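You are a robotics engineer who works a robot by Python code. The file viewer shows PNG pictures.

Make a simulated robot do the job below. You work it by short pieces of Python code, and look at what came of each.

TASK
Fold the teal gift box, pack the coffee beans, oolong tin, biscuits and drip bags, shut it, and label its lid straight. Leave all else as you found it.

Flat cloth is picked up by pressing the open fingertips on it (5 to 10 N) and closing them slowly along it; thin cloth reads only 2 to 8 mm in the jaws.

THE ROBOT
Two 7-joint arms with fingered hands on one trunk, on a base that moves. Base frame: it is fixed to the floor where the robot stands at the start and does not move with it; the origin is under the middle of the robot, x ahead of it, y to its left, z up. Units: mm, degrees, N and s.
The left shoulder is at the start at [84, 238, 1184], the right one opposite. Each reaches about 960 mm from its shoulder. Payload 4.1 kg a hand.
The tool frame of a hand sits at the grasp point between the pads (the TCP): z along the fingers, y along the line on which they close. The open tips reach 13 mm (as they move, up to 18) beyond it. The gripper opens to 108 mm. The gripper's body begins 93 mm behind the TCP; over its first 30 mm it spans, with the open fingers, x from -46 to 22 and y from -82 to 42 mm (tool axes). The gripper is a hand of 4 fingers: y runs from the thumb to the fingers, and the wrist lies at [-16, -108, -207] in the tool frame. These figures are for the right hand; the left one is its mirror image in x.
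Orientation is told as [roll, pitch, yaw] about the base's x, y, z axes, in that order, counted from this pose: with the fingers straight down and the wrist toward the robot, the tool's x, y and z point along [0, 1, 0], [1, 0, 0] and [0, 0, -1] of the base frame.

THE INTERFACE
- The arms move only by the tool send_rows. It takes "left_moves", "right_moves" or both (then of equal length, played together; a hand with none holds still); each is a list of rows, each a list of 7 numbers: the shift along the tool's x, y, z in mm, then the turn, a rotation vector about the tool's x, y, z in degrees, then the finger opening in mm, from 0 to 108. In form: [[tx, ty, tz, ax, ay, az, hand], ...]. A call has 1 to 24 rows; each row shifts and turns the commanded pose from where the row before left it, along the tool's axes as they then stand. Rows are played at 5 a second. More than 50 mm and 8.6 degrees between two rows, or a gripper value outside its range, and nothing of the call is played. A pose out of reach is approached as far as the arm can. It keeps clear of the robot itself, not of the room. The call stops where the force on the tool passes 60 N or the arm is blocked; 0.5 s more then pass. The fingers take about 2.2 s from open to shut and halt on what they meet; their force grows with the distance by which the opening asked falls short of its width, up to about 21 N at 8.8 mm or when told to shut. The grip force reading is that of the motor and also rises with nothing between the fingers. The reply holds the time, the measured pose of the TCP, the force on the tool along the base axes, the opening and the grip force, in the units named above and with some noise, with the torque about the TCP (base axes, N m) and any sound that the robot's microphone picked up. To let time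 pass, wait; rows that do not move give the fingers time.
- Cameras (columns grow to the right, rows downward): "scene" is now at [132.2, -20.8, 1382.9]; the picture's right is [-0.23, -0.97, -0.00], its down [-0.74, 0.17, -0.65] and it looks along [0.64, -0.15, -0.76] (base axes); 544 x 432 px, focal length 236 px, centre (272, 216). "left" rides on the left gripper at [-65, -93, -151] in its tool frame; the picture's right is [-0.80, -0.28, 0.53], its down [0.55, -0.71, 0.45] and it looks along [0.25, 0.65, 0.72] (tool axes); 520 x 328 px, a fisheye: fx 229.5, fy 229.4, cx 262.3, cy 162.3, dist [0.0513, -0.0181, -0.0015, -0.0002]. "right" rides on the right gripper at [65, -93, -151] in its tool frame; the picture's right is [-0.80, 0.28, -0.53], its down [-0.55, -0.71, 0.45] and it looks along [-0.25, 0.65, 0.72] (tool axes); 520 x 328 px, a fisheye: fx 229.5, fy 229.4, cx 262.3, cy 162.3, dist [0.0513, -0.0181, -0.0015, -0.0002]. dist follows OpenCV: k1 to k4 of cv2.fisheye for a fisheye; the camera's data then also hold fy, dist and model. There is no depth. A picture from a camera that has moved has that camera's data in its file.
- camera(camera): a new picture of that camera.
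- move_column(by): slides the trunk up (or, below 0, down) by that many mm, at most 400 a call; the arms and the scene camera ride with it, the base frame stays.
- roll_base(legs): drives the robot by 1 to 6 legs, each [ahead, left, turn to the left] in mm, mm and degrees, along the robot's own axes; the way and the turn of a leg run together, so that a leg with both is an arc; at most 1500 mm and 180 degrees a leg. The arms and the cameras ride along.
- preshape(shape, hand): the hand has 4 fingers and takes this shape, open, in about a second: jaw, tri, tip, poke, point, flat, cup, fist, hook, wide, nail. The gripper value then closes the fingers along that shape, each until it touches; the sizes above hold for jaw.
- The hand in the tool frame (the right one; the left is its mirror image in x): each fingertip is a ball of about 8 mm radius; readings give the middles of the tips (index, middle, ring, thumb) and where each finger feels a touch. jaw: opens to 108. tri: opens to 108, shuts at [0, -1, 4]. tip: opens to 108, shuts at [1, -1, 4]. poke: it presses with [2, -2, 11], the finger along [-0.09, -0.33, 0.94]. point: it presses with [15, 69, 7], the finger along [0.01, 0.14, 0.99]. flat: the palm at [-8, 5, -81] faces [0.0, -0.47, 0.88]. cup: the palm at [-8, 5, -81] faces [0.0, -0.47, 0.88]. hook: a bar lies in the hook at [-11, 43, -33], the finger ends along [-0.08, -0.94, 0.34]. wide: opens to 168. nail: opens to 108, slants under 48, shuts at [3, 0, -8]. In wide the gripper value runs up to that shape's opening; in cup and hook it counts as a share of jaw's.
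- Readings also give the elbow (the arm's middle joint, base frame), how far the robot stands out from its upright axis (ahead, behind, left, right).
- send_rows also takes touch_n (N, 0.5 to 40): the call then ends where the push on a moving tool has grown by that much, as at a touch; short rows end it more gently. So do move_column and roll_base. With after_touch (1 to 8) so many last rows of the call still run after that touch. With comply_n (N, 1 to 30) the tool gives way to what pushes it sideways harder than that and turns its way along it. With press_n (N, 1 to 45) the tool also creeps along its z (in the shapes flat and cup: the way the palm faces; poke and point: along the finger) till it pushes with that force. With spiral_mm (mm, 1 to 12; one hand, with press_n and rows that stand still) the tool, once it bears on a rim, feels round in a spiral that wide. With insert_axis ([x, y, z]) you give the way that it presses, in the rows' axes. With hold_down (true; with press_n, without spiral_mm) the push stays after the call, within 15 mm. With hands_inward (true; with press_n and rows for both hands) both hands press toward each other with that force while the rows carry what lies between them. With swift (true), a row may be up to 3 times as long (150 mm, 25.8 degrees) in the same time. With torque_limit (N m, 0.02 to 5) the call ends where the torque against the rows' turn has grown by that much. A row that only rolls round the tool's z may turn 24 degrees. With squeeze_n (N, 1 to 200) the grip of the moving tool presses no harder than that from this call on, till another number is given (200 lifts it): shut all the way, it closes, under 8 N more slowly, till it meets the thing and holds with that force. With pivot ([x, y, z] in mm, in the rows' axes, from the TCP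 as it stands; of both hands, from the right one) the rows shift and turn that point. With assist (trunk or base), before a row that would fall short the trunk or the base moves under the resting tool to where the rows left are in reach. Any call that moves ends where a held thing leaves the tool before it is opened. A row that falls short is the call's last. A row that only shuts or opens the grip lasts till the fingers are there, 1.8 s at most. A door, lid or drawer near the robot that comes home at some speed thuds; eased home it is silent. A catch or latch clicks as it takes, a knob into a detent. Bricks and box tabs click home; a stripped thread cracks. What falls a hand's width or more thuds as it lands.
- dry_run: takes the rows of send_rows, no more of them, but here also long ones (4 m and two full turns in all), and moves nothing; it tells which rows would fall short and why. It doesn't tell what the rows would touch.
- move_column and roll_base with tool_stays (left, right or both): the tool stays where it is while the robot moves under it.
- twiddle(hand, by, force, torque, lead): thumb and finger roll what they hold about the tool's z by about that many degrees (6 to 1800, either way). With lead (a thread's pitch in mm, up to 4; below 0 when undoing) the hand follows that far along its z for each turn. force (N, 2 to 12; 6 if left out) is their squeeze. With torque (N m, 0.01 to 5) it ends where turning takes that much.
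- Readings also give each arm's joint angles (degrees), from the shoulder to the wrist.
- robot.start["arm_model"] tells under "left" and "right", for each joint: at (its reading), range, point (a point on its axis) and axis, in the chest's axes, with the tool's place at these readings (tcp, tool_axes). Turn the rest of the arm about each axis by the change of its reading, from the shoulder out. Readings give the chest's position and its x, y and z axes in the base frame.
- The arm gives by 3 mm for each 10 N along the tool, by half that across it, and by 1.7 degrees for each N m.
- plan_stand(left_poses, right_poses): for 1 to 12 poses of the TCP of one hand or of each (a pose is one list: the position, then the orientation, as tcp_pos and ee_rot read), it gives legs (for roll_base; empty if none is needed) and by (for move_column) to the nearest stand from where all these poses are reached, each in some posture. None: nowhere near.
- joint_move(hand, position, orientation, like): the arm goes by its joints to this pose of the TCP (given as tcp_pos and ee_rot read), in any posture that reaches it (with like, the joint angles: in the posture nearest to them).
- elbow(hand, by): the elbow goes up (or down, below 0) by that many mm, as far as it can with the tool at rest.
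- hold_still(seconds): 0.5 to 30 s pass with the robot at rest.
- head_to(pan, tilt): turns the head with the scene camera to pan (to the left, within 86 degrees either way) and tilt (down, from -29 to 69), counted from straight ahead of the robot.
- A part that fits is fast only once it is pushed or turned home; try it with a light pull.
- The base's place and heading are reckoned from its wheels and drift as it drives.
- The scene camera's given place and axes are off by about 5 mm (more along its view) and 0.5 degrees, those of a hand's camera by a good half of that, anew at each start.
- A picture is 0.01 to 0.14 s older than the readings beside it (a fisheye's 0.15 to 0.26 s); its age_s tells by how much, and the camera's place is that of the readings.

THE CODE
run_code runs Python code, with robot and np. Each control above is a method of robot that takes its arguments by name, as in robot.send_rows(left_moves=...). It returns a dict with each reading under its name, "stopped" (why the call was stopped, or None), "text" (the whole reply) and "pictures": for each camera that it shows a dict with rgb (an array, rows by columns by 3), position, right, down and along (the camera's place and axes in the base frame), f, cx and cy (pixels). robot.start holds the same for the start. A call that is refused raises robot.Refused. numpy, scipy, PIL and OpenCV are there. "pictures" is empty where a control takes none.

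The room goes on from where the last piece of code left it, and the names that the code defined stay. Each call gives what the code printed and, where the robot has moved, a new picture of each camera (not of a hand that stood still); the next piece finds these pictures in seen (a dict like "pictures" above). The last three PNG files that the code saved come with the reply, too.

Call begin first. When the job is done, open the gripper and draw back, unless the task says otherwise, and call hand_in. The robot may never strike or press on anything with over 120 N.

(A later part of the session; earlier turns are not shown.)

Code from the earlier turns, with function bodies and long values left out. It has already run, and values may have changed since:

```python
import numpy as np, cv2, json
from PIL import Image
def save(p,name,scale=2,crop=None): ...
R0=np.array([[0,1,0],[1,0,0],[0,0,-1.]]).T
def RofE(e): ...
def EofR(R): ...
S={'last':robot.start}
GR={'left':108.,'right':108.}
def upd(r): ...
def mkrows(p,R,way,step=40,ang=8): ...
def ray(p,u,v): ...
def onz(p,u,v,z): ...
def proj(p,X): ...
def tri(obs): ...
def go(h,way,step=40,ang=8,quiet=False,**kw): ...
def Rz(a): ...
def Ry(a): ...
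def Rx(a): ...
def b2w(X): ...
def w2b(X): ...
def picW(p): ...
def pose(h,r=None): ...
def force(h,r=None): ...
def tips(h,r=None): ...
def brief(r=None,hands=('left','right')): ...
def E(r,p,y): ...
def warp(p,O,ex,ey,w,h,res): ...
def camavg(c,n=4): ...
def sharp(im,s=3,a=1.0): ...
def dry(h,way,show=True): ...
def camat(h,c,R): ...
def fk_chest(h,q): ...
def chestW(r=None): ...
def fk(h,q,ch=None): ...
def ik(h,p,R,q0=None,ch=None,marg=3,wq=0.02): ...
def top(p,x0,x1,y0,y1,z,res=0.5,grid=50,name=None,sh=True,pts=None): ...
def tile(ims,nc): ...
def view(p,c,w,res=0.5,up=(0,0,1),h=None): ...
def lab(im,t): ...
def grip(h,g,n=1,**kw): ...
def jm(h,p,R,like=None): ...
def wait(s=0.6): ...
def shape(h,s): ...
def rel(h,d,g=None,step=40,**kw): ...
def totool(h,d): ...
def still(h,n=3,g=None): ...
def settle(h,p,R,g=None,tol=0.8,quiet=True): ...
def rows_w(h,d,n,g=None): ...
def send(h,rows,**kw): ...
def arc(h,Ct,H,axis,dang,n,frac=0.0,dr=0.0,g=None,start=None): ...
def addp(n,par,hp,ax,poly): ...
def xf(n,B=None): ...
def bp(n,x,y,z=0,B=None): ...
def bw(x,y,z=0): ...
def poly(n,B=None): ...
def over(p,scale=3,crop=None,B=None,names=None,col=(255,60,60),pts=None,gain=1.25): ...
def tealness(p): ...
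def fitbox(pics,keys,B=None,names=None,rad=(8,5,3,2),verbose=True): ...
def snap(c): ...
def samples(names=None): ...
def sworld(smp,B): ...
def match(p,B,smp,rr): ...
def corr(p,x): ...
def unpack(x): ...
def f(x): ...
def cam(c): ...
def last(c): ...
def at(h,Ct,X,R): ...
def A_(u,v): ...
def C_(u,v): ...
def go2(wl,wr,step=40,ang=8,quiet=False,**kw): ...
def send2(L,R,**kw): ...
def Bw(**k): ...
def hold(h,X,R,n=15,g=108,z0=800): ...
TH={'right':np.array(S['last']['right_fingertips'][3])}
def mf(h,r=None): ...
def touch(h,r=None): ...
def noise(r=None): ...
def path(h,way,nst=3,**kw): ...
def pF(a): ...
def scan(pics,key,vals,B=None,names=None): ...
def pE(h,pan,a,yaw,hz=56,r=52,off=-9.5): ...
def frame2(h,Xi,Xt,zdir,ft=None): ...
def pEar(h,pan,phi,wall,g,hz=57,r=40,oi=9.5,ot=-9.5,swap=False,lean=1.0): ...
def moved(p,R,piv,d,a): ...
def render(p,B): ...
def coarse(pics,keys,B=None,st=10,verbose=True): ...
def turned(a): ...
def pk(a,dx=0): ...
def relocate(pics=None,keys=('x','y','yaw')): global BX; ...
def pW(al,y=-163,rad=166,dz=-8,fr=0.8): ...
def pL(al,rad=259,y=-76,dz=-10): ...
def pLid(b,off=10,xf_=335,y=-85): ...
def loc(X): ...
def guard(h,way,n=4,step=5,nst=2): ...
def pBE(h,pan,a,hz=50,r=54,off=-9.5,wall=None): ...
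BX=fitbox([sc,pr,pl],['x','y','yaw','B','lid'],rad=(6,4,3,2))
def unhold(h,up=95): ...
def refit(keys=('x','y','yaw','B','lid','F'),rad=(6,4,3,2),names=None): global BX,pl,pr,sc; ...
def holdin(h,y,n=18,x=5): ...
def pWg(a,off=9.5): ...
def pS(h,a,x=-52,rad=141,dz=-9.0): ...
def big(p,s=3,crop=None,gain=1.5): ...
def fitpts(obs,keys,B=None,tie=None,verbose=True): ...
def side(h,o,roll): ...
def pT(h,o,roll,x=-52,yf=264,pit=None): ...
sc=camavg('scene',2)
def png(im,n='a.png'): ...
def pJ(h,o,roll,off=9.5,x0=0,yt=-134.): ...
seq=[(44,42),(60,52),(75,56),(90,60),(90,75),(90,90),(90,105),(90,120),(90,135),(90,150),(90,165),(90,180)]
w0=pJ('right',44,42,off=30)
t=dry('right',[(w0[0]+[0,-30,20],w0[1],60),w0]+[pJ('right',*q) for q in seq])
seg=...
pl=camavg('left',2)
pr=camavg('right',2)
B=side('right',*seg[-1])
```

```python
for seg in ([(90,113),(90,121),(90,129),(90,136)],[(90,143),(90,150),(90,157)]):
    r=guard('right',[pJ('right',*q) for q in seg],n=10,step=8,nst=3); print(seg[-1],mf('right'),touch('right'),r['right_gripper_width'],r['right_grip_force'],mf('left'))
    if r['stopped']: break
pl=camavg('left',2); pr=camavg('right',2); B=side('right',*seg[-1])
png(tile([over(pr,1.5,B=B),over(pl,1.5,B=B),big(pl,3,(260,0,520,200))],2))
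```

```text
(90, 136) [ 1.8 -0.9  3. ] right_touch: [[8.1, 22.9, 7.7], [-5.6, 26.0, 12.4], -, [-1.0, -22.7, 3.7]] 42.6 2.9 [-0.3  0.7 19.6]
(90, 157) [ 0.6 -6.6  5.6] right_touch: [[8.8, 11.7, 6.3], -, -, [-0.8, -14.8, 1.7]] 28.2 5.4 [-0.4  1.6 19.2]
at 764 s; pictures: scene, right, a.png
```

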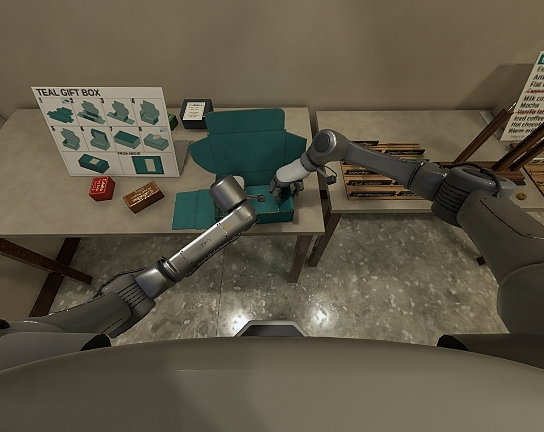

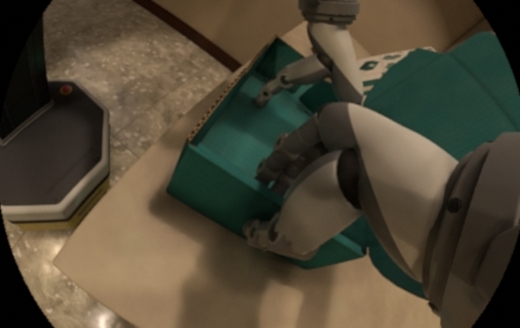

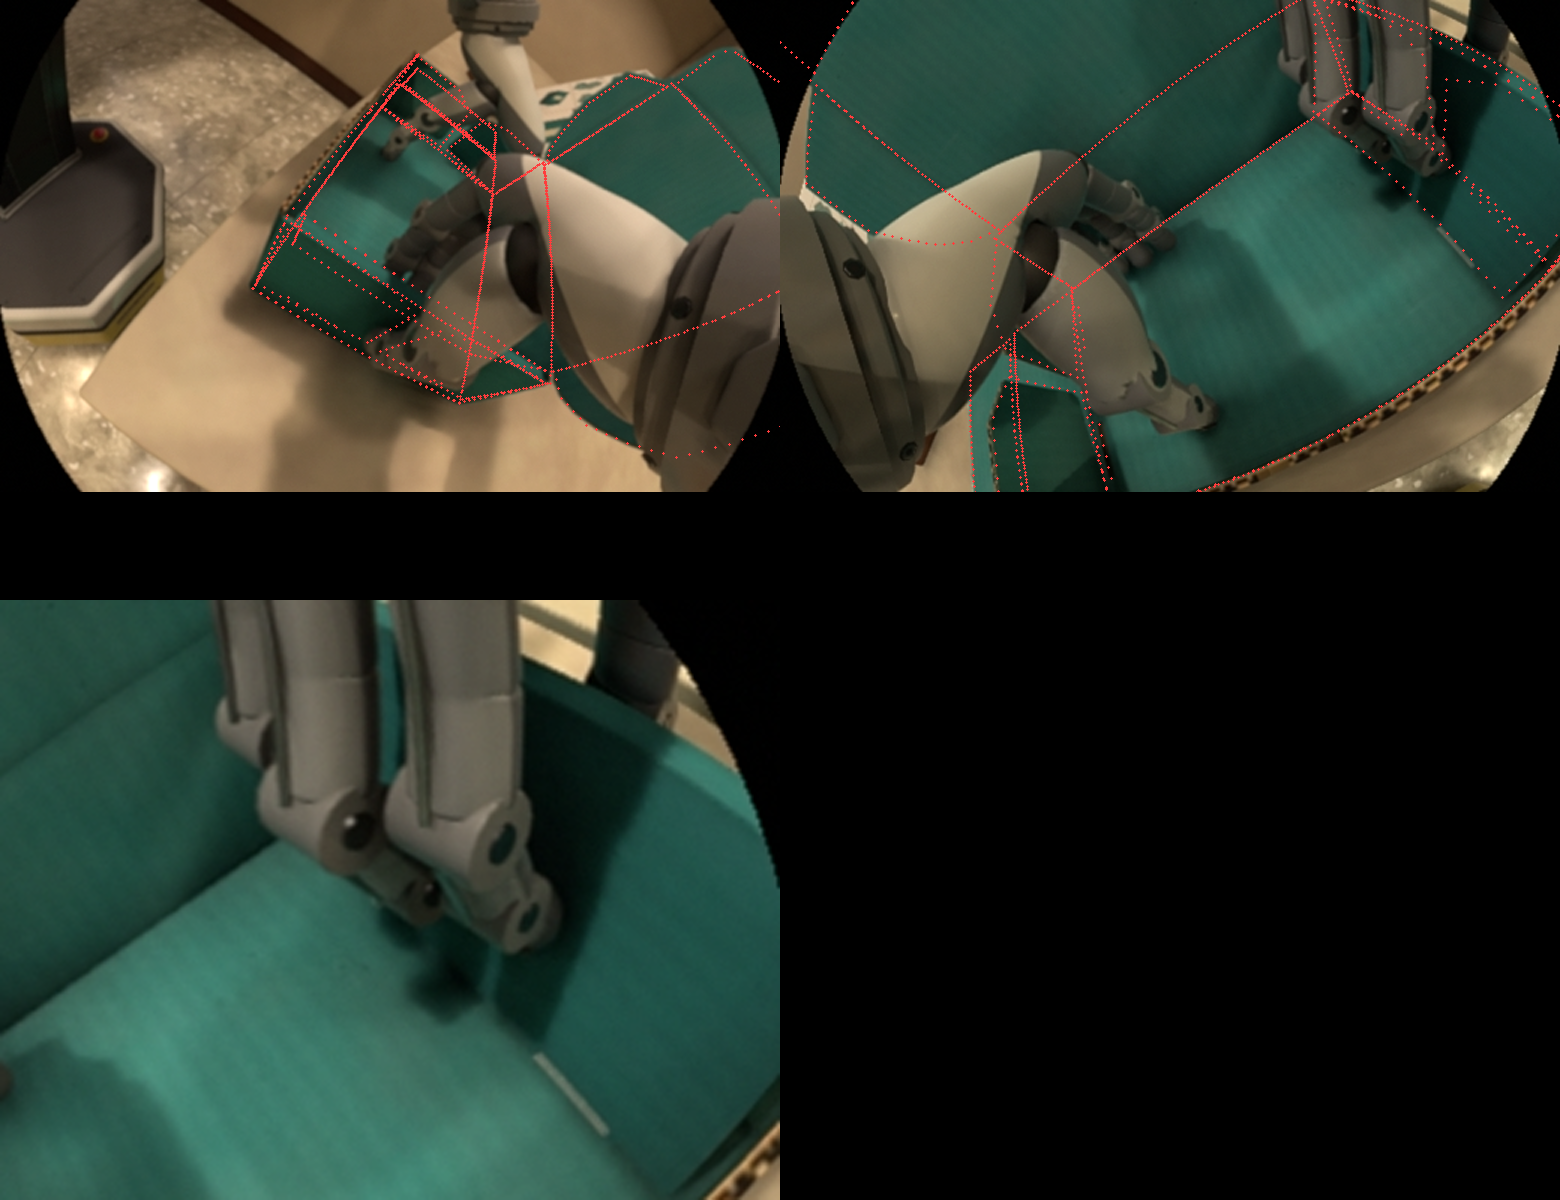

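```python
r=guard('right',[pJ('right',*q) for q in [(90,164),(90,171),(90,178)]],n=14,step=8,nst=4); print(mf('right'),touch('right'),r['right_gripper_width'],r['right_grip_force'],mf('left'))
print([l for l in r['text'].split('\n') if not l.startswith(('left_','right_'))])
r=send('right',still('right',4,0)); GR['right']=0; noise(r); print(mf('right'),touch('right'),r['right_gripper_width'],r['right_grip_force'],mf('left'))
print([l for l in r['text'].split('\n') if not l.startswith(('left_','right_'))])
pl=camavg('left',2); pr=camavg('right',2); B=side('right',90,180)
png(tile([over(pr,1.5,B=B),big(pl,3,(260,0,520,200))],2))
```

```text
[ 1.1 -0.5  8.4] right_touch: [[9.7, 11.9, 4.3], [-10.1, 12.5, 4.8], [-27.2, 10.4, 2.4], [-0.2, -11.6, 1.9]] 24.0 20.7 [ 0.1  0.2 19.5]
['time: 766.0', "right joints allow a turn about the tool's z of: [40.0, -360.0]", 'trunk travel left (down, up): [-806.0, 134.0]', 'robot x, y, heading: [-74.8, -615.9, 17.4]', 'stands out: [695.0, 289.0, 400.0, 460.0]', 'chest position: [-73.9, -614.1, 1299.7]', 'chest axes: [[0.954, 0.3, -0.0014], [-0.3, 0.954, 0.0006], [0.0015, -0.0001, 1.0]]', 'head pan, tilt: [0.0, 60.0]']
[ 1.3 -0.2  8.2] right_touch: [[8.7, 12.1, 4.8], [-10.3, 11.1, 4.0], [-27.0, 9.7, 0.5], [-0.5, -10.8, 1.1]] 23.7 21.0 [-0.1  0.7 19.2]
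['time: 767.3', "right joints allow a turn about the tool's z of: [40.0, -360.0]", 'trunk travel left (down, up): [-806.0, 134.0]', 'robot x, y, heading: [-74.8, -616.0, 17.4]', 'stands out: [695.0, 289.0, 400.0, 460.0]', 'chest position: [-73.9, -614.1, 1299.7]', 'chest axes: [[0.9539, 0.3, -0.0014], [-0.3, 0.954, 0.0006], [0.0015, -0.0001, 1.0]]', 'head pan, tilt: [0.0, 60.0]']
at 767 s; pictures: scene, right, a.png
```

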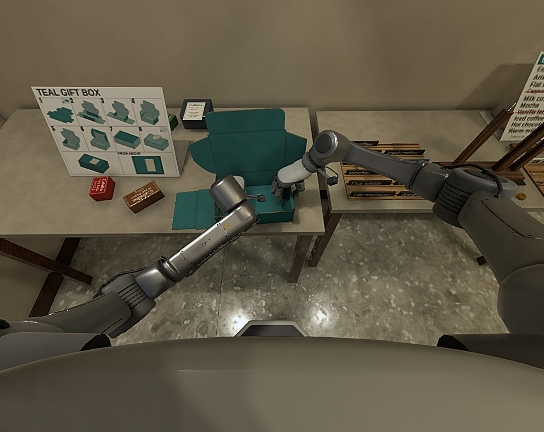

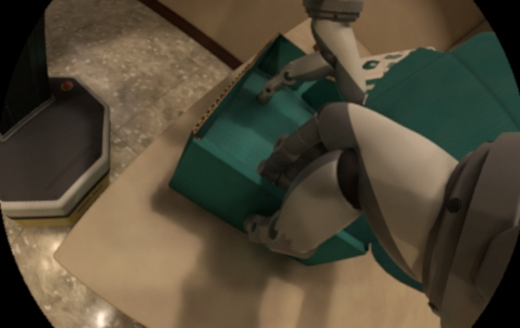

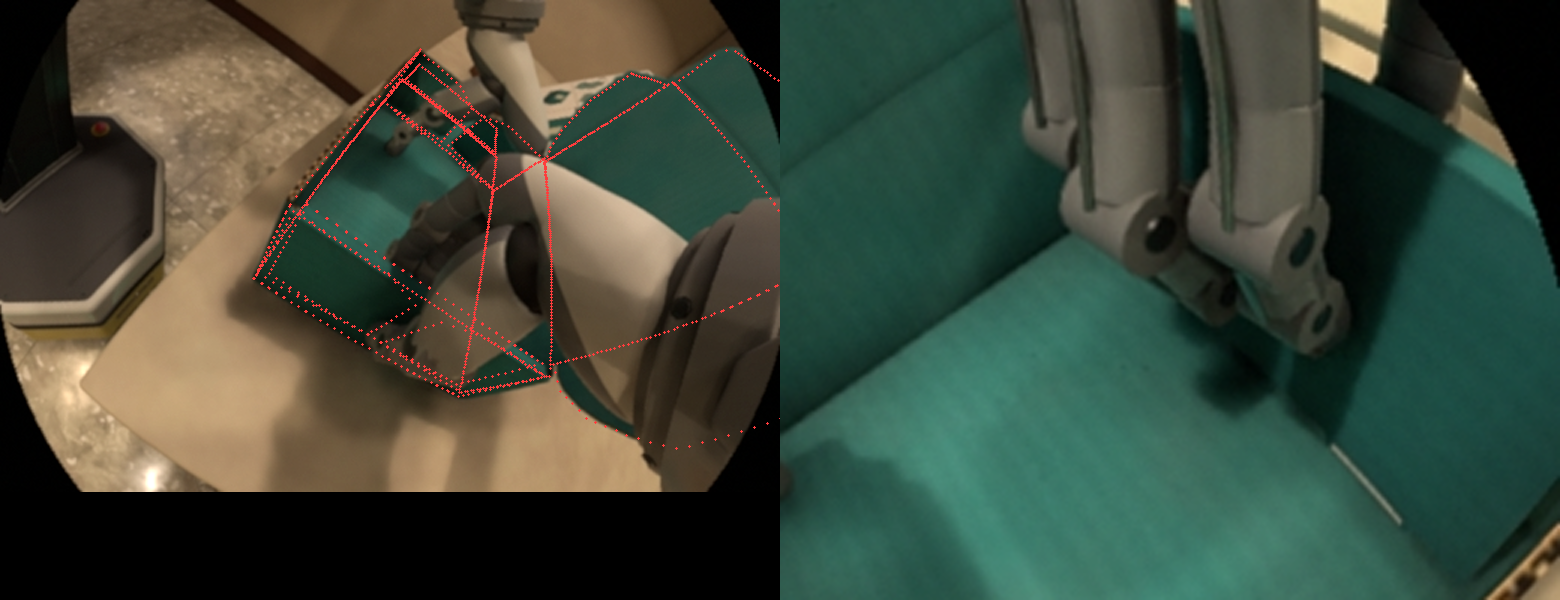

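```python
print([loc(t_) for t_ in tips('right')])
Rb=Rz(BX['yaw'])
for i in range(3):
    r=send('right',rows_w('right',Rb@[0,2.5,0.8],2)+still('right',4)); noise(r)
    print(mf('right'),r['right_gripper_width'],r['right_grip_force'],mf('left'),[loc(t_) for t_ in tips('right')[[1,3]]])
    if abs(mf('right')[1])>11: break
print([l for l in r['text'].split('\n') if not l.startswith(('left_','right_'))][:2])
pl=camavg('left',2); pr=camavg('right',2); B=side('right',90,180)
png(tile([over(pr,3,(130,100,390,300),B=B),big(pl,3,(260,0,520,200))],2))
```

```text
[array([ -18.2, -100.4,   34.3]), array([  0.9, -99.5,  35.7]), array([  18.3, -100.5,   39. ]), array([  -9.3, -133.8,   37.7])]
[ 3.  -2.   7.9] 23.8 20.9 [-0.5  1.  19.1] [array([  -0.4, -100.2,   36.3]), array([  -9.3, -133.2,   37.4])]
[ 3.3 -6.9  6.9] 22.9 20.6 [-0.4  2.1 19.5] [array([  -0.2, -100.4,   36.4]), array([  -9.3, -133.6,   36.2])]
[  3.1 -10.6   7.7] 22.7 20.8 [-0.   2.7 19. ] [array([  -0.2, -101.1,   36.4]), array([  -7. , -133.4,   37.1])]
['time: 772.4', "right joints allow a turn about the tool's z of: [40.0, -360.0]"]
at 772 s; pictures: scene, a.png
```

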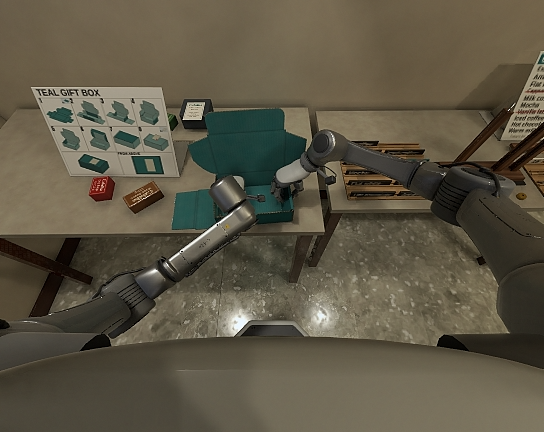

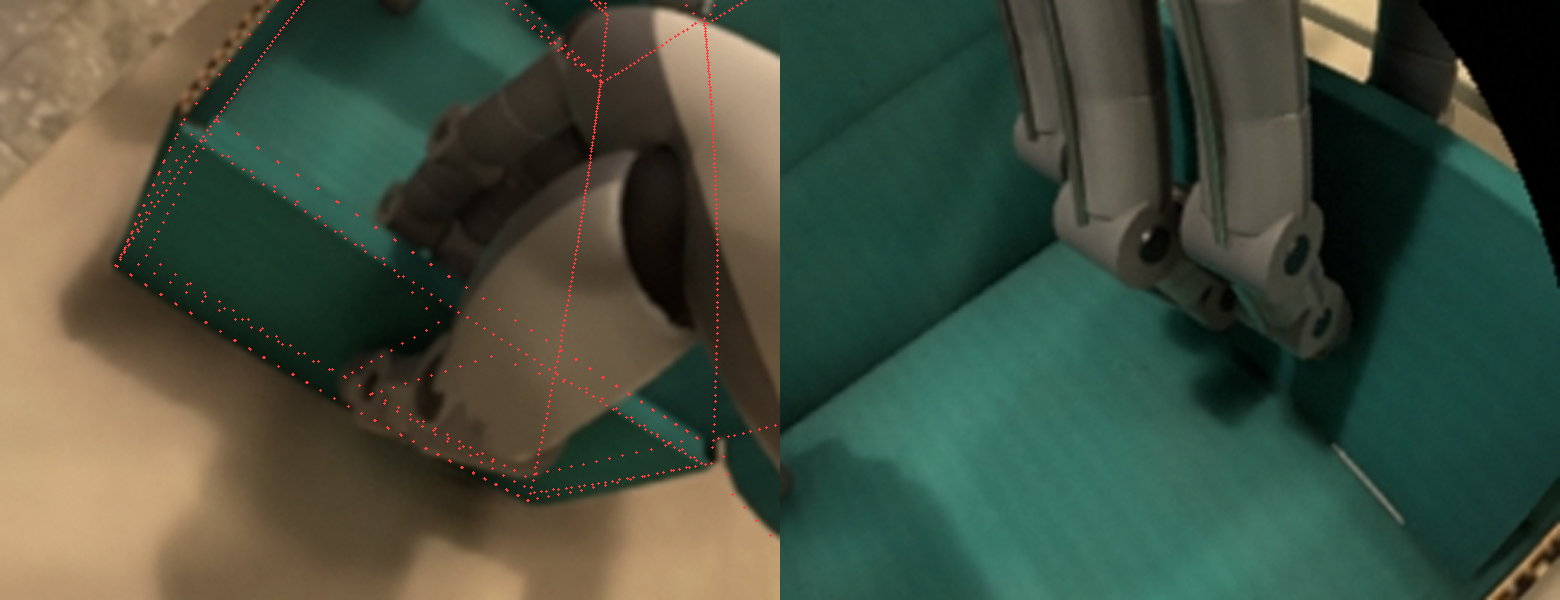

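```python
r=send('right',rows_w('right',Rb@[0,-3,0],2)+still('right',4),squeeze_n=7); print(mf('right'),r['right_gripper_width'],r['right_grip_force'])
r=send('right',rows_w('right',[0,0,-22],11)+still('right',3),touch_n=12); print(r['stopped'],mf('right'),r['right_gripper_width'],r['right_grip_force'],[loc(t_) for t_ in tips('right')])
r=send('right',rows_w('right',[0,0,1.5],1)+still('right',7),squeeze_n=200); noise(r); print(mf('right'),r['right_gripper_width'],r['right_grip_force'],[loc(t_) for t_ in tips('right')])
print([l for l in r['text'].split('\n') if not l.startswith(('left_','right_'))][:2])
pl=camavg('left',2); pr=camavg('right',2)
png(tile([over(pr,3,(130,100,390,300),B=B),big(pl,3,(260,0,520,200))],2))
```

```text
[ 1.  -5.1  5. ] 24.4 7.3
None [-1.2 -2.5 11.5] 24.5 7.3 [array([-18.5, -95. ,  17.1]), array([ -1.3, -95.2,  18. ]), array([ 16.7, -97.1,  20.5]), array([  -8.7, -135.1,   17.7])]
[ 1.5 -3.5  8. ] 22.5 21.3 [array([-19. , -98.5,  16.6]), array([ -0.6, -97. ,  16. ]), array([ 16.7, -97.2,  20.4]), array([  -8.5, -132.3,   17.1])]
['time: 779.5', "right joints allow a turn about the tool's z of: [40.0, -190.0]"]
at 780 s; pictures: scene, right, a.png
```

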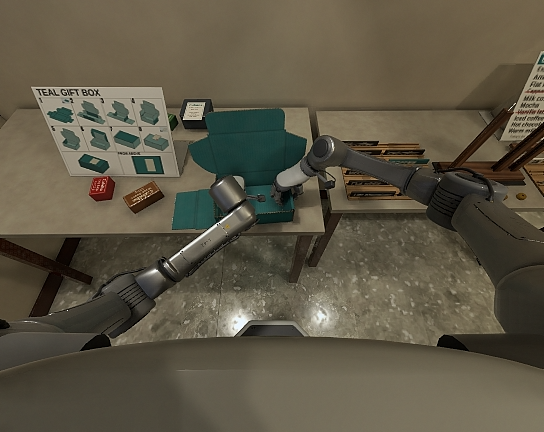

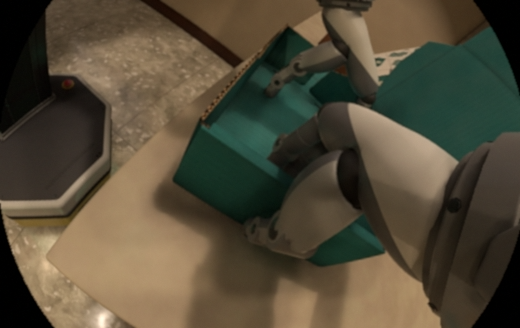

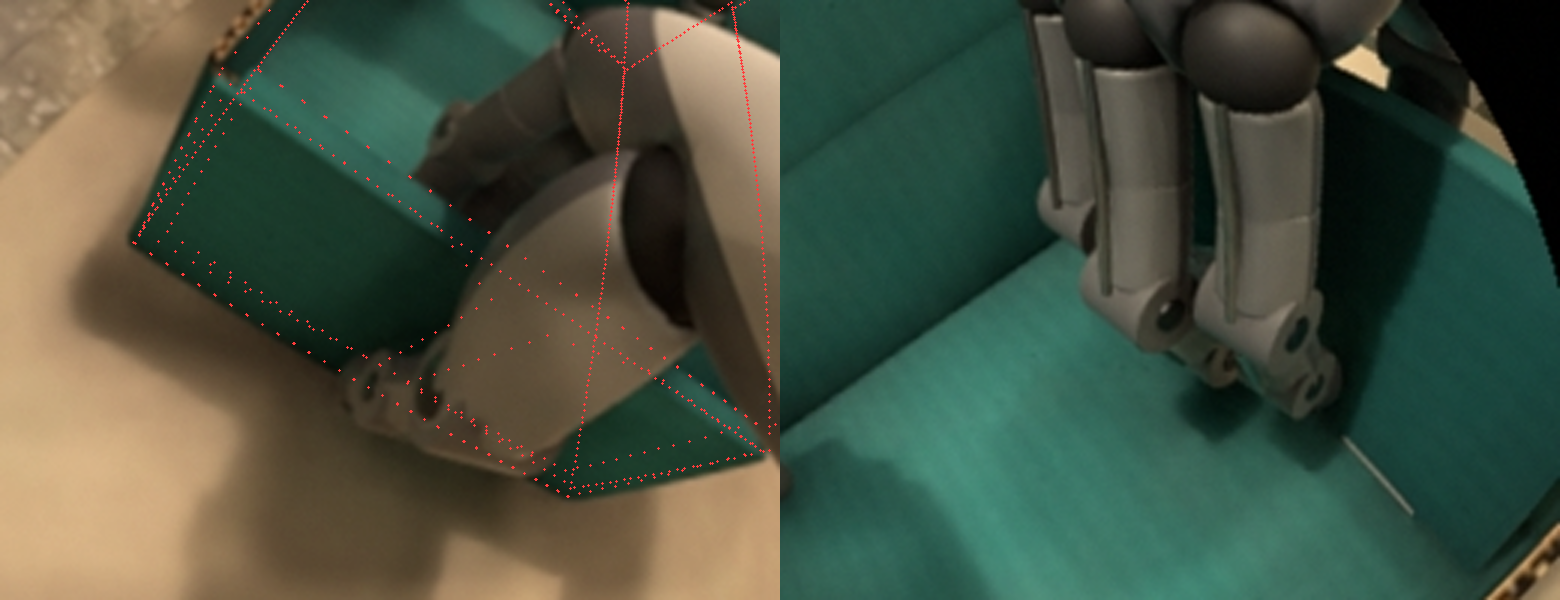

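```python
for i in range(4):
    r=send('right',rows_w('right',Rb@[0,-0.6,1.5],2)+still('right',4)); noise(r)
    print(mf('right'),r['right_gripper_width'],r['right_grip_force'],mf('left'),[loc(t_) for t_ in tips('right')[[1,3]]])
    if mf('right')[2]<-4: break
print([l for l in r['text'].split('\n') if not l.startswith(('left_','right_'))][:2])
pl=camavg('left',2); pr=camavg('right',2)
png(tile([over(pr,3,(130,100,390,300),B=B),big(pl,3,(260,0,520,200))],2))
```

```text
[ 1.8 -1.9  6. ] 22.4 21.2 [-0.6  1.  19.5] [array([ -1.2, -99.6,  18.2]), array([  -8.8, -133.2,   17.9])]
[ 2.7 -1.   1.3] 21.4 21.1 [-0.9  0.9 19.5] [array([  -1. , -100.9,   18.8]), array([  -9. , -134.8,   19.2])]
[ 3.3 -1.8  0.1] 19.3 21.4 [-1.   1.4 20.1] [array([  -0.8, -101.8,   19.1]), array([  -9.8, -134.2,   18.9])]
[ 3.4 -1.3  0.2] 17.4 21.0 [-1.4  1.2 19.6] [array([  -1.3, -103.6,   19.3]), array([ -10.3, -134.1,   19.8])]
['time: 786.3', "right joints allow a turn about the tool's z of: [40.0, -360.0]"]
at 786 s; pictures: scene, right, a.png
```

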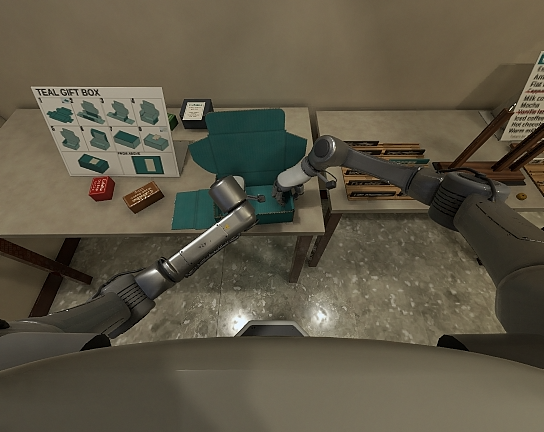

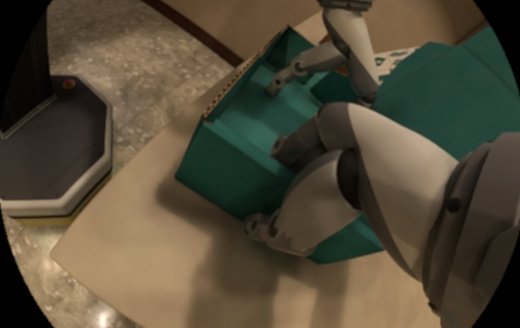

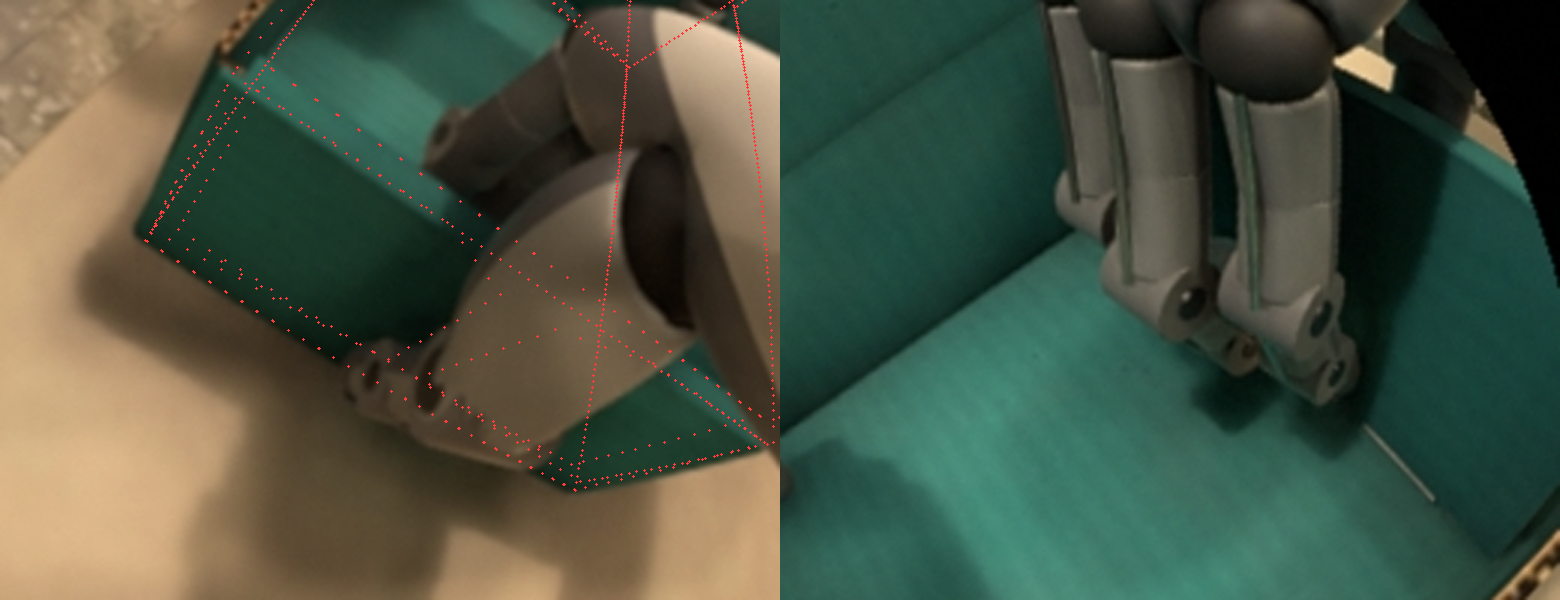

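```python
for i in range(5):
    r=send('right',rows_w('right',Rb@[-0.5,-0.6,1.0],2)+still('right',6)); noise(r)
    print(mf('right'),r['right_gripper_width'],r['right_grip_force'],mf('left'),[loc(t_) for t_ in tips('right')[[1,3]]])
    if mf('right')[2]<-4 or r['right_gripper_width']<10.5: break
print([l for l in r['text'].split('\n') if not l.startswith(('left_','right_'))][:2])
pl=camavg('left',2); pr=camavg('right',2)
png(tile([over(pr,3,(130,100,390,300),B=B),big(pl,3,(260,0,520,200))],2))
```

```text
[ 2.8 -1.7  0.1] 15.8 21.4 [-1.4  1.6 20.3] [array([  -2.6, -106.6,   18.8]), array([ -10.8, -133.6,   19.4])]
[ 2.3 -2.2 -0.4] 13.8 20.8 [-2.6  2.3 20.6] [array([  -3.4, -108.6,   19.6]), array([ -12.1, -133.1,   19.9])]
[ 2.7 -4.  -0.9] 12.0 20.6 [-3.4  3.2 21.2] [array([  -4. , -110.6,   19.3]), array([ -13.5, -133.6,   19.6])]
[ 1.9 -3.9 -1.1] 8.3 21.2 [-3.1  2.4 20.8] [array([  -3.5, -113.3,   20.4]), array([ -12.9, -133.5,   21.4])]
['time: 794.8', "right joints allow a turn about the tool's z of: [40.0, -360.0]"]
at 795 s; pictures: scene, right, a.png
```

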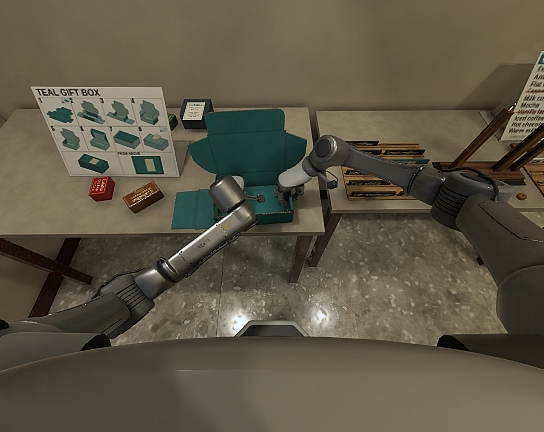

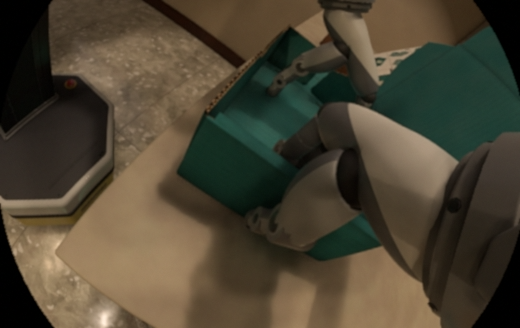

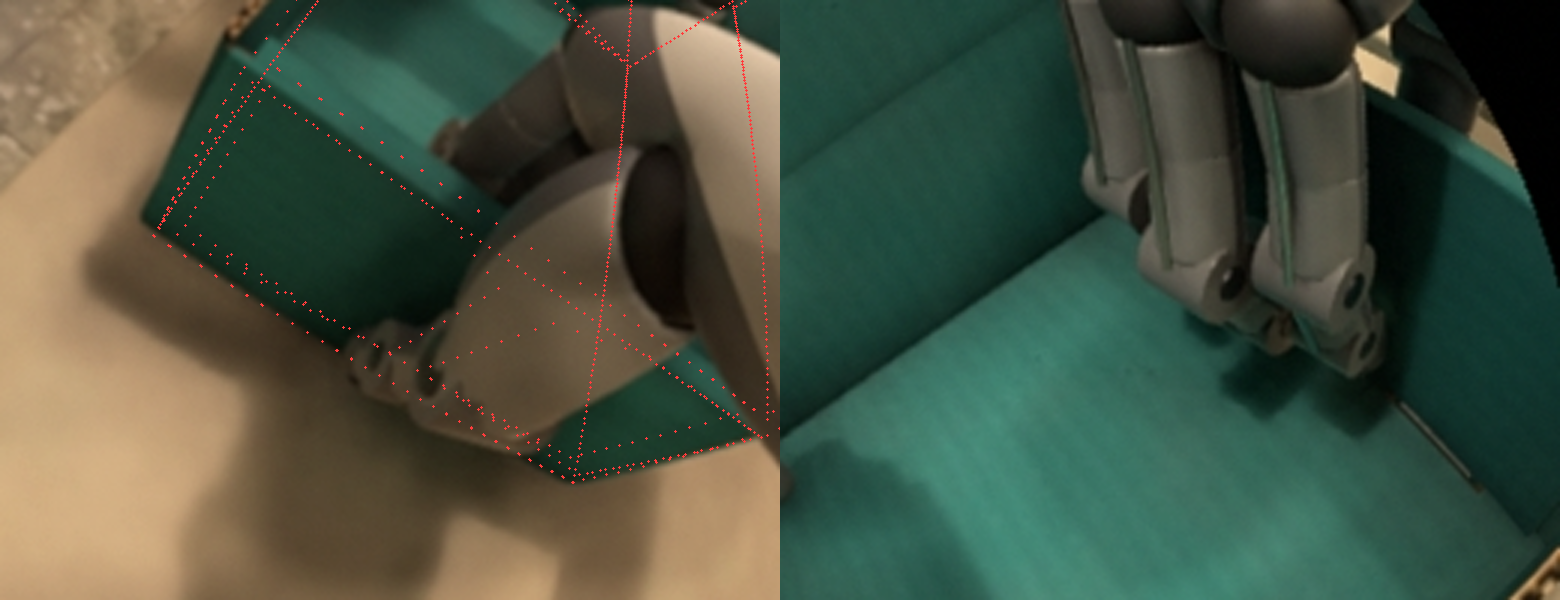

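```python
LOG=[]
def upd(r):
    S['last']=r
    for ln in r['text'].split('\n'):
        k=ln.split(':')[0]
        if not (k.startswith(('left_','right_','left joints','right joints')) or k in('time','trunk travel left (down, up)','robot x, y, heading','stands out','chest position','chest axes','head pan, tilt')):
            LOG.append((r['time'],ln))
            if 'changed by as much' not in ln: print('   !!',ln)
    return r
r=send('right',rows_w('right',Rb@[1,1,-5],5)+still('right',6)); print(mf('right'),r['right_gripper_width'],r['right_grip_force'],[loc(t_) for t_ in tips('right')[[1,3]]])
p0=camavg('left',2)
r=send('right',still('right',4,0),squeeze_n=3); print(mf('right'),r['right_gripper_width'],r['right_grip_force'])
r=send('right',still('right',3,16)+still('right',3,24)+still('right',3,34)); GR['right']=34; print(mf('right'),touch('right'),r['right_gripper_width'],r['right_grip_force'])
pl=camavg('left',2); pr=camavg('right',2)
png(tile([big(p0,3,(260,0,520,200)),big(pl,3,(260,0,520,200))],2))
```

```text
[ 0.5 -5.8  0.3] 7.8 20.7 [array([  -4.3, -112. ,   19.9]), array([ -14.2, -133.4,   19.4])]
   !! heard: click, click
[ 0.5 -5.7  1.9] 8.2 3.3
   !! heard: click, click, click, click
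[-0.1 -0.5  0.4] None 33.8 0.0
at 803 s; pictures: scene, right, a.png
```

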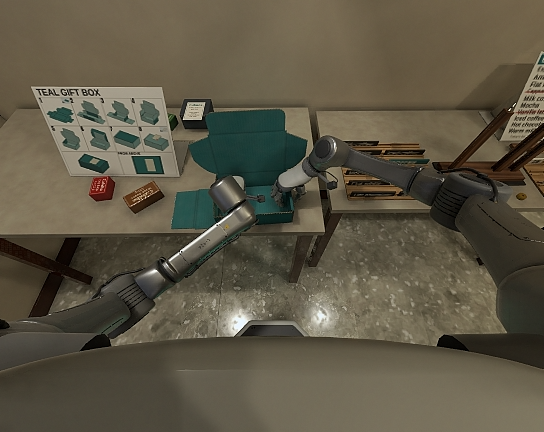

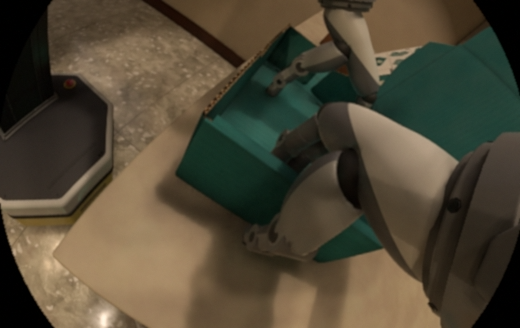

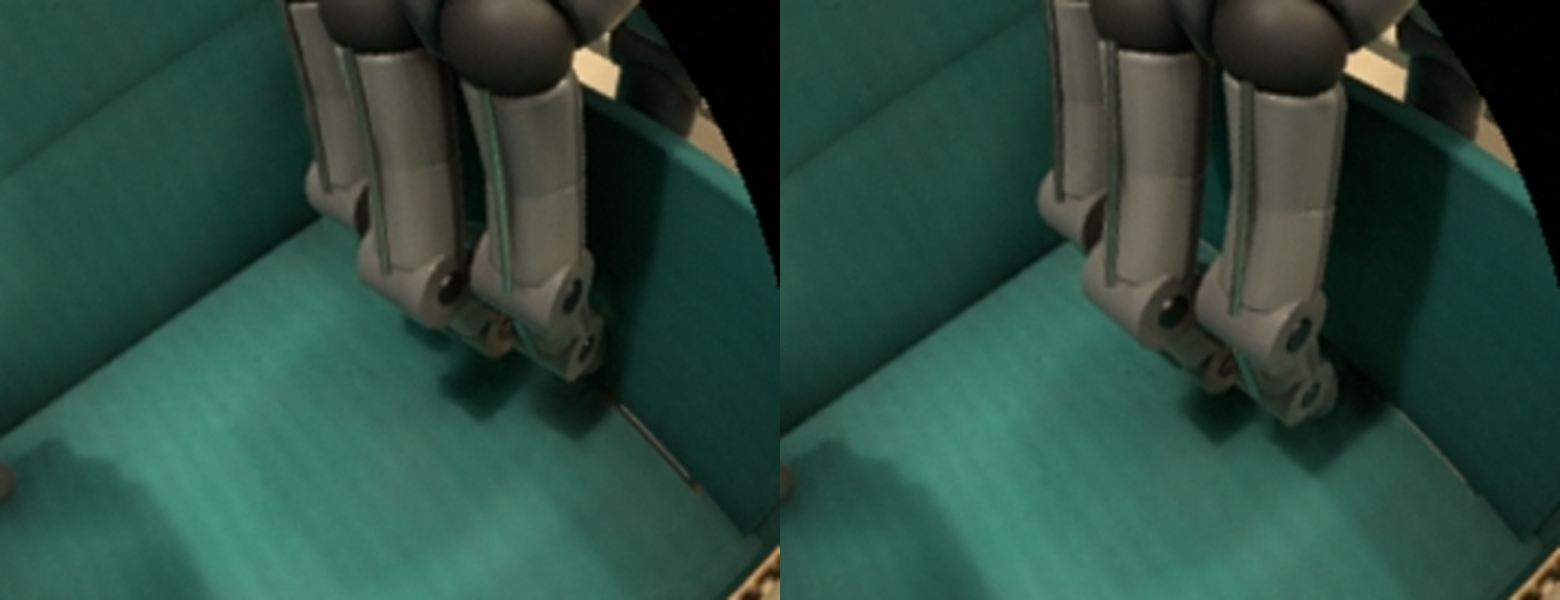

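```python
BX.update(oR=90,sR=90,iR=90)
refit(('x','y','yaw','B','lid','F'))
unhold('left'); Rb=Rz(BX['yaw'])
r=go('left',[(bw(-30,200,150),Rb@E(0,0,-40),88),(bw(-60,300,150),Rb@E(0,-15,-65),88)],quiet=True)
Rg=Rb@E(0,0,90)
r=path('right',[(bw(-9,-121,40),Rg,34)],step=8)
r=grip('right',0,3,squeeze_n=200); print(mf('right'),r['right_gripper_width'])
p,R=pose('right'); p1,R1=moved(p,R,bw(0,0),[306-BX['x'],-515-BX['y'],0],13-BX['yaw'])
r=path('right',[(p1,R1,0)],step=3,ang=1); print(mf('right'))
r=grip('right',40,2)
r=rel('right',[0,0,75],step=15,quiet=True)
r=go('right',[(bw(-30,-160,135),Rb@E(0,0,50),88)],quiet=True)
BX.update(x=306,y=-515,yaw=13); wait(0.6)
refit(('x','y','yaw','B','lid','F','wR','wL'),rad=(10,6,4,3,2))
print(poly('iL').round(0))
png(tile([over(pr,1.5),over(pl,1.5)],2))
```

```text
{'x': 314.6, 'y': -504.0, 'yaw': 3.4, 'B': 85.2, 'lid': 0.3, 'F': 89.7} n 442 med 0.46
   !! stopped in row 3 (left hand): the held thing left the tool; the commanded pose is now the measured one
[0.1 0.3 0.2] 5.3
[0. 0. 0.]
{'x': 314.1, 'y': -515.8, 'yaw': 10.3, 'B': 85.1, 'lid': 0.0, 'F': 86.3, 'wR': 10.5, 'wL': 3.4} n 768 med 0.51
[[ 201. -327.  782.]
 [ 190. -255.  782.]
 [ 338. -228.  782.]
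 [ 353. -299.  782.]]
at 822 s; pictures: scene, right, left, a.png
```

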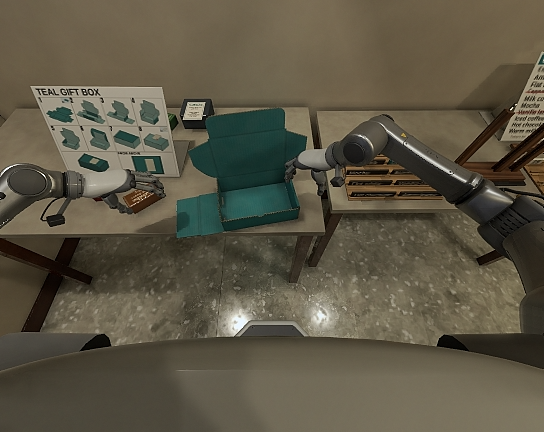

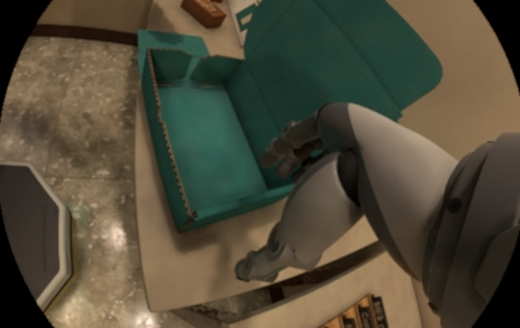

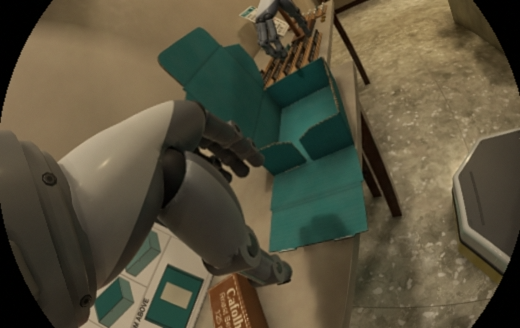

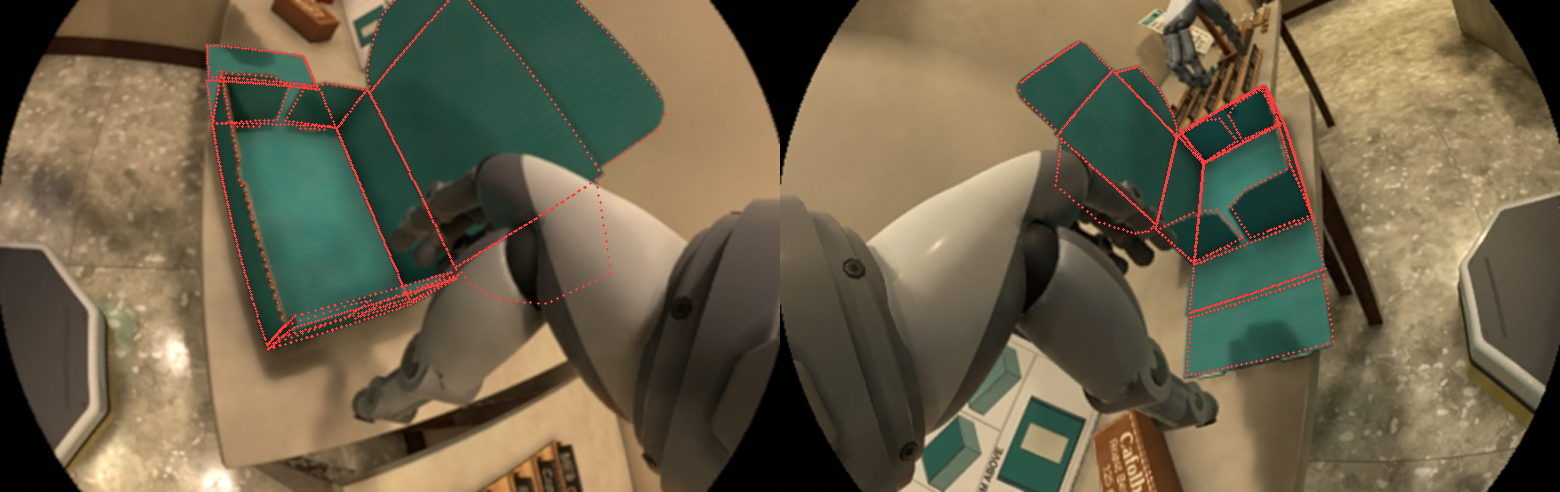

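```python
def movebox(h,x,y,yaw,hz=42):
    global BX
    s=1 if h=='left' else -1; Rb=Rz(BX['yaw']); Rg=Rb@E(0,0,-s*90)
    go(h,[(bw(-9,s*121,115),Rg,45)],quiet=True); settle(h,bw(-9,s*121,100),Rg,45)
    r=guard(h,[(bw(-9,s*121,hz),Rg,45)],n=3,step=8); assert not r['stopped']
    r=grip(h,0,3,squeeze_n=200); print(mf(h),r[h+'_gripper_width'])
    p,R=pose(h); p1,R1=moved(p,R,bw(0,0),[x-BX['x'],y-BX['y'],0],yaw-BX['yaw'])
    r=path(h,[(p1,R1,0)],step=3,ang=1); print(mf(h))
    r=grip(h,45,2); r=rel(h,[0,0,75],step=15,quiet=True)
    BX.update(x=x,y=y,yaw=yaw)
movebox('right',303,-518,14.5)
Rb=Rz(BX['yaw'])
r=go('right',[(bw(-30,-130,135),Rb@E(0,0,45),88),(bw(-3,-50,110),Rb@R0,88)],quiet=True); wait(0.6)
refit(('x','y','yaw','B','lid','F'),rad=(10,6,4,3,2))
print(poly('iL').round(0),poly('base').round(0))
png(top(pl,130,400,-450,-150,781,0.35,25))
```

```text
[-0.1  0.2  0.1] 2.7
[ 0.3 -0.3  0. ]
{'x': 315.7, 'y': -518.0, 'yaw': 12.8, 'B': 87.0, 'lid': -0.4, 'F': 85.6} n 719 med 0.92
[[ 194. -334.  782.]
 [ 181. -263.  782.]
 [ 327. -229.  782.]
 [ 345. -299.  782.]] [[ 264. -657.  782.]
 [ 422. -621.  782.]
 [ 367. -379.  782.]
 [ 209. -415.  782.]]
at 843 s; pictures: scene, right, a.png
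```

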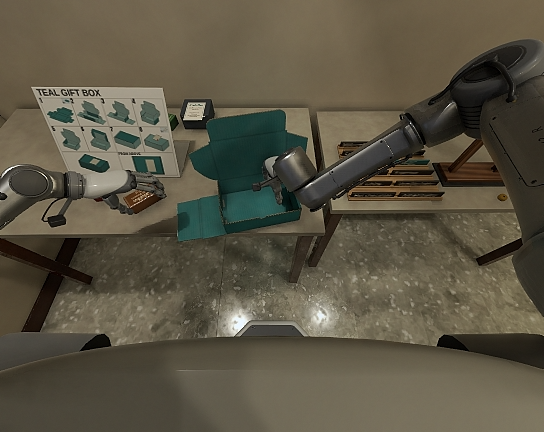

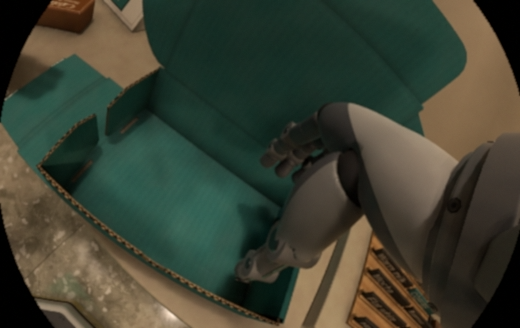

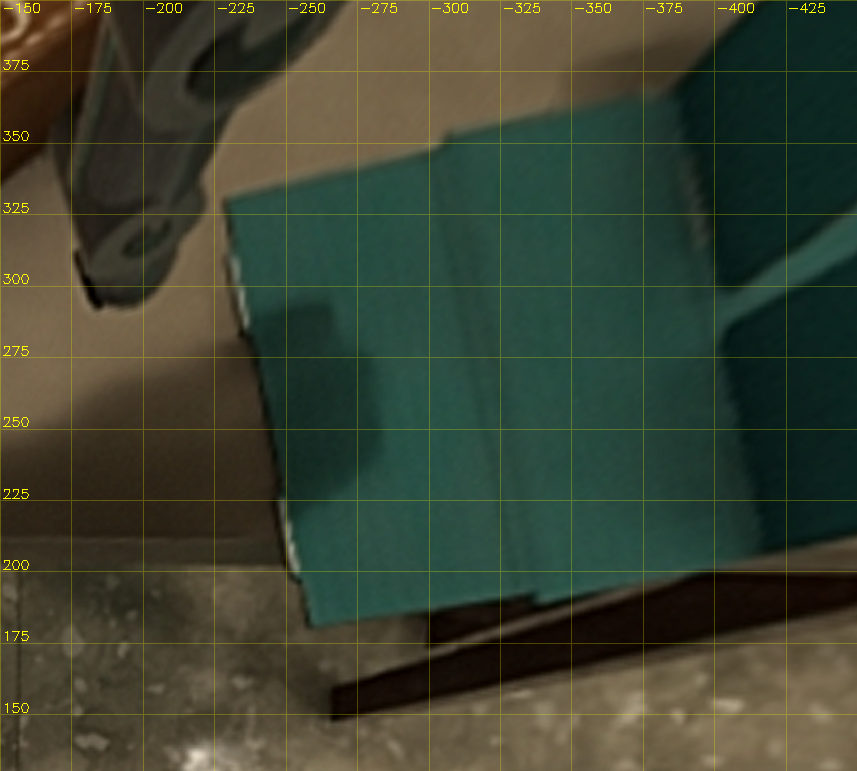

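```python
BX=fitbox([pr],['x','y','yaw','B','lid','F'],rad=(6,4,3,2))
holdin('right',-48,20,x=2)
refit(('x','y','yaw','B','lid','F','wL'))
BXl=fitbox([pl],['x','y','yaw'],rad=(6,4,3,2))
shape('left','nail'); grip('left',46); wait(0.5); TH['left']=np.array(S['last']['left_fingertips'][3]); print(TH)
w0=pS('left',0,x=-66,rad=178,dz=-10)
t=dry('left',[(w0[0]+[0,0,60],w0[1],46),w0]+[pS('left',a,x=-66 if a<20 else -55) for a in (0,30,60,92)]); assert 'every row' in t
r=go('left',[(w0[0]+[0,0,70],w0[1],46),(w0[0]+[0,0,25],w0[1],46)]); settle('left',w0[0]+[0,0,16],w0[1])
r=guard('left',[w0],n=3,step=4); print(mf('left'),touch('left'),tips('left')[3], pS('left',0,x=-66)[0]+pS('left',0)[1]@TH['left'])
```

```text
{'x': 317.4, 'y': -518.2, 'yaw': 11.6, 'B': 90.5, 'lid': -3.7, 'F': 83.2} n 172 med 0.5
t 850.8 stopped None
  right [ 330.9 -564.1  794. ] [ 0.1 -0.5 11.8] F [-1.6  0.1 19.2] w 87.0 gf 3.1 jaw elb [ 173. -874. 1195.]
   > right_touch: [[12.3, 52.9, 12.0], [-12.8, 50.7, 11.4], -, [-2.8, -57.7, 10.3]]
{'x': 311.2, 'y': -517.5, 'yaw': 11.9, 'B': 85.6, 'lid': -1.7, 'F': 87.7, 'wL': 4.7} n 554 med 0.49
{'x': 312.1, 'y': -516.0, 'yaw': 12.1} n 245 med 0.42
{'right': array([ -2.2, -30.1,  -9.4]), 'left': array([  2. , -30.8,  -9.3])}
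every row is in reach
left fingertips at the last pose, as now bent (base frame): [[379.0, -362.0, 922.0], [368.0, -327.0, 964.0], [381.0, -314.0, 972.0], [349.0, -308.0, 922.0]]
t 856.4 stopped None
  left [ 191.7 -268.8  797.4] [  0.  -21.9 -78.3] F [0.5 0.7 0.2] w 47.2 gf 0.0 nail elb [-152.  -26. 1048.]
   > right_touch: [-, [-11.5, 51.3, 12.2], -, [-2.3, -57.9, 11.1]]
[ 0.1 -0.2 -0.4] None [ 185.76 -234.43  771.58] [ 191.63 -271.4   772.5 ]
at 860 s; pictures: scene, right, left
```

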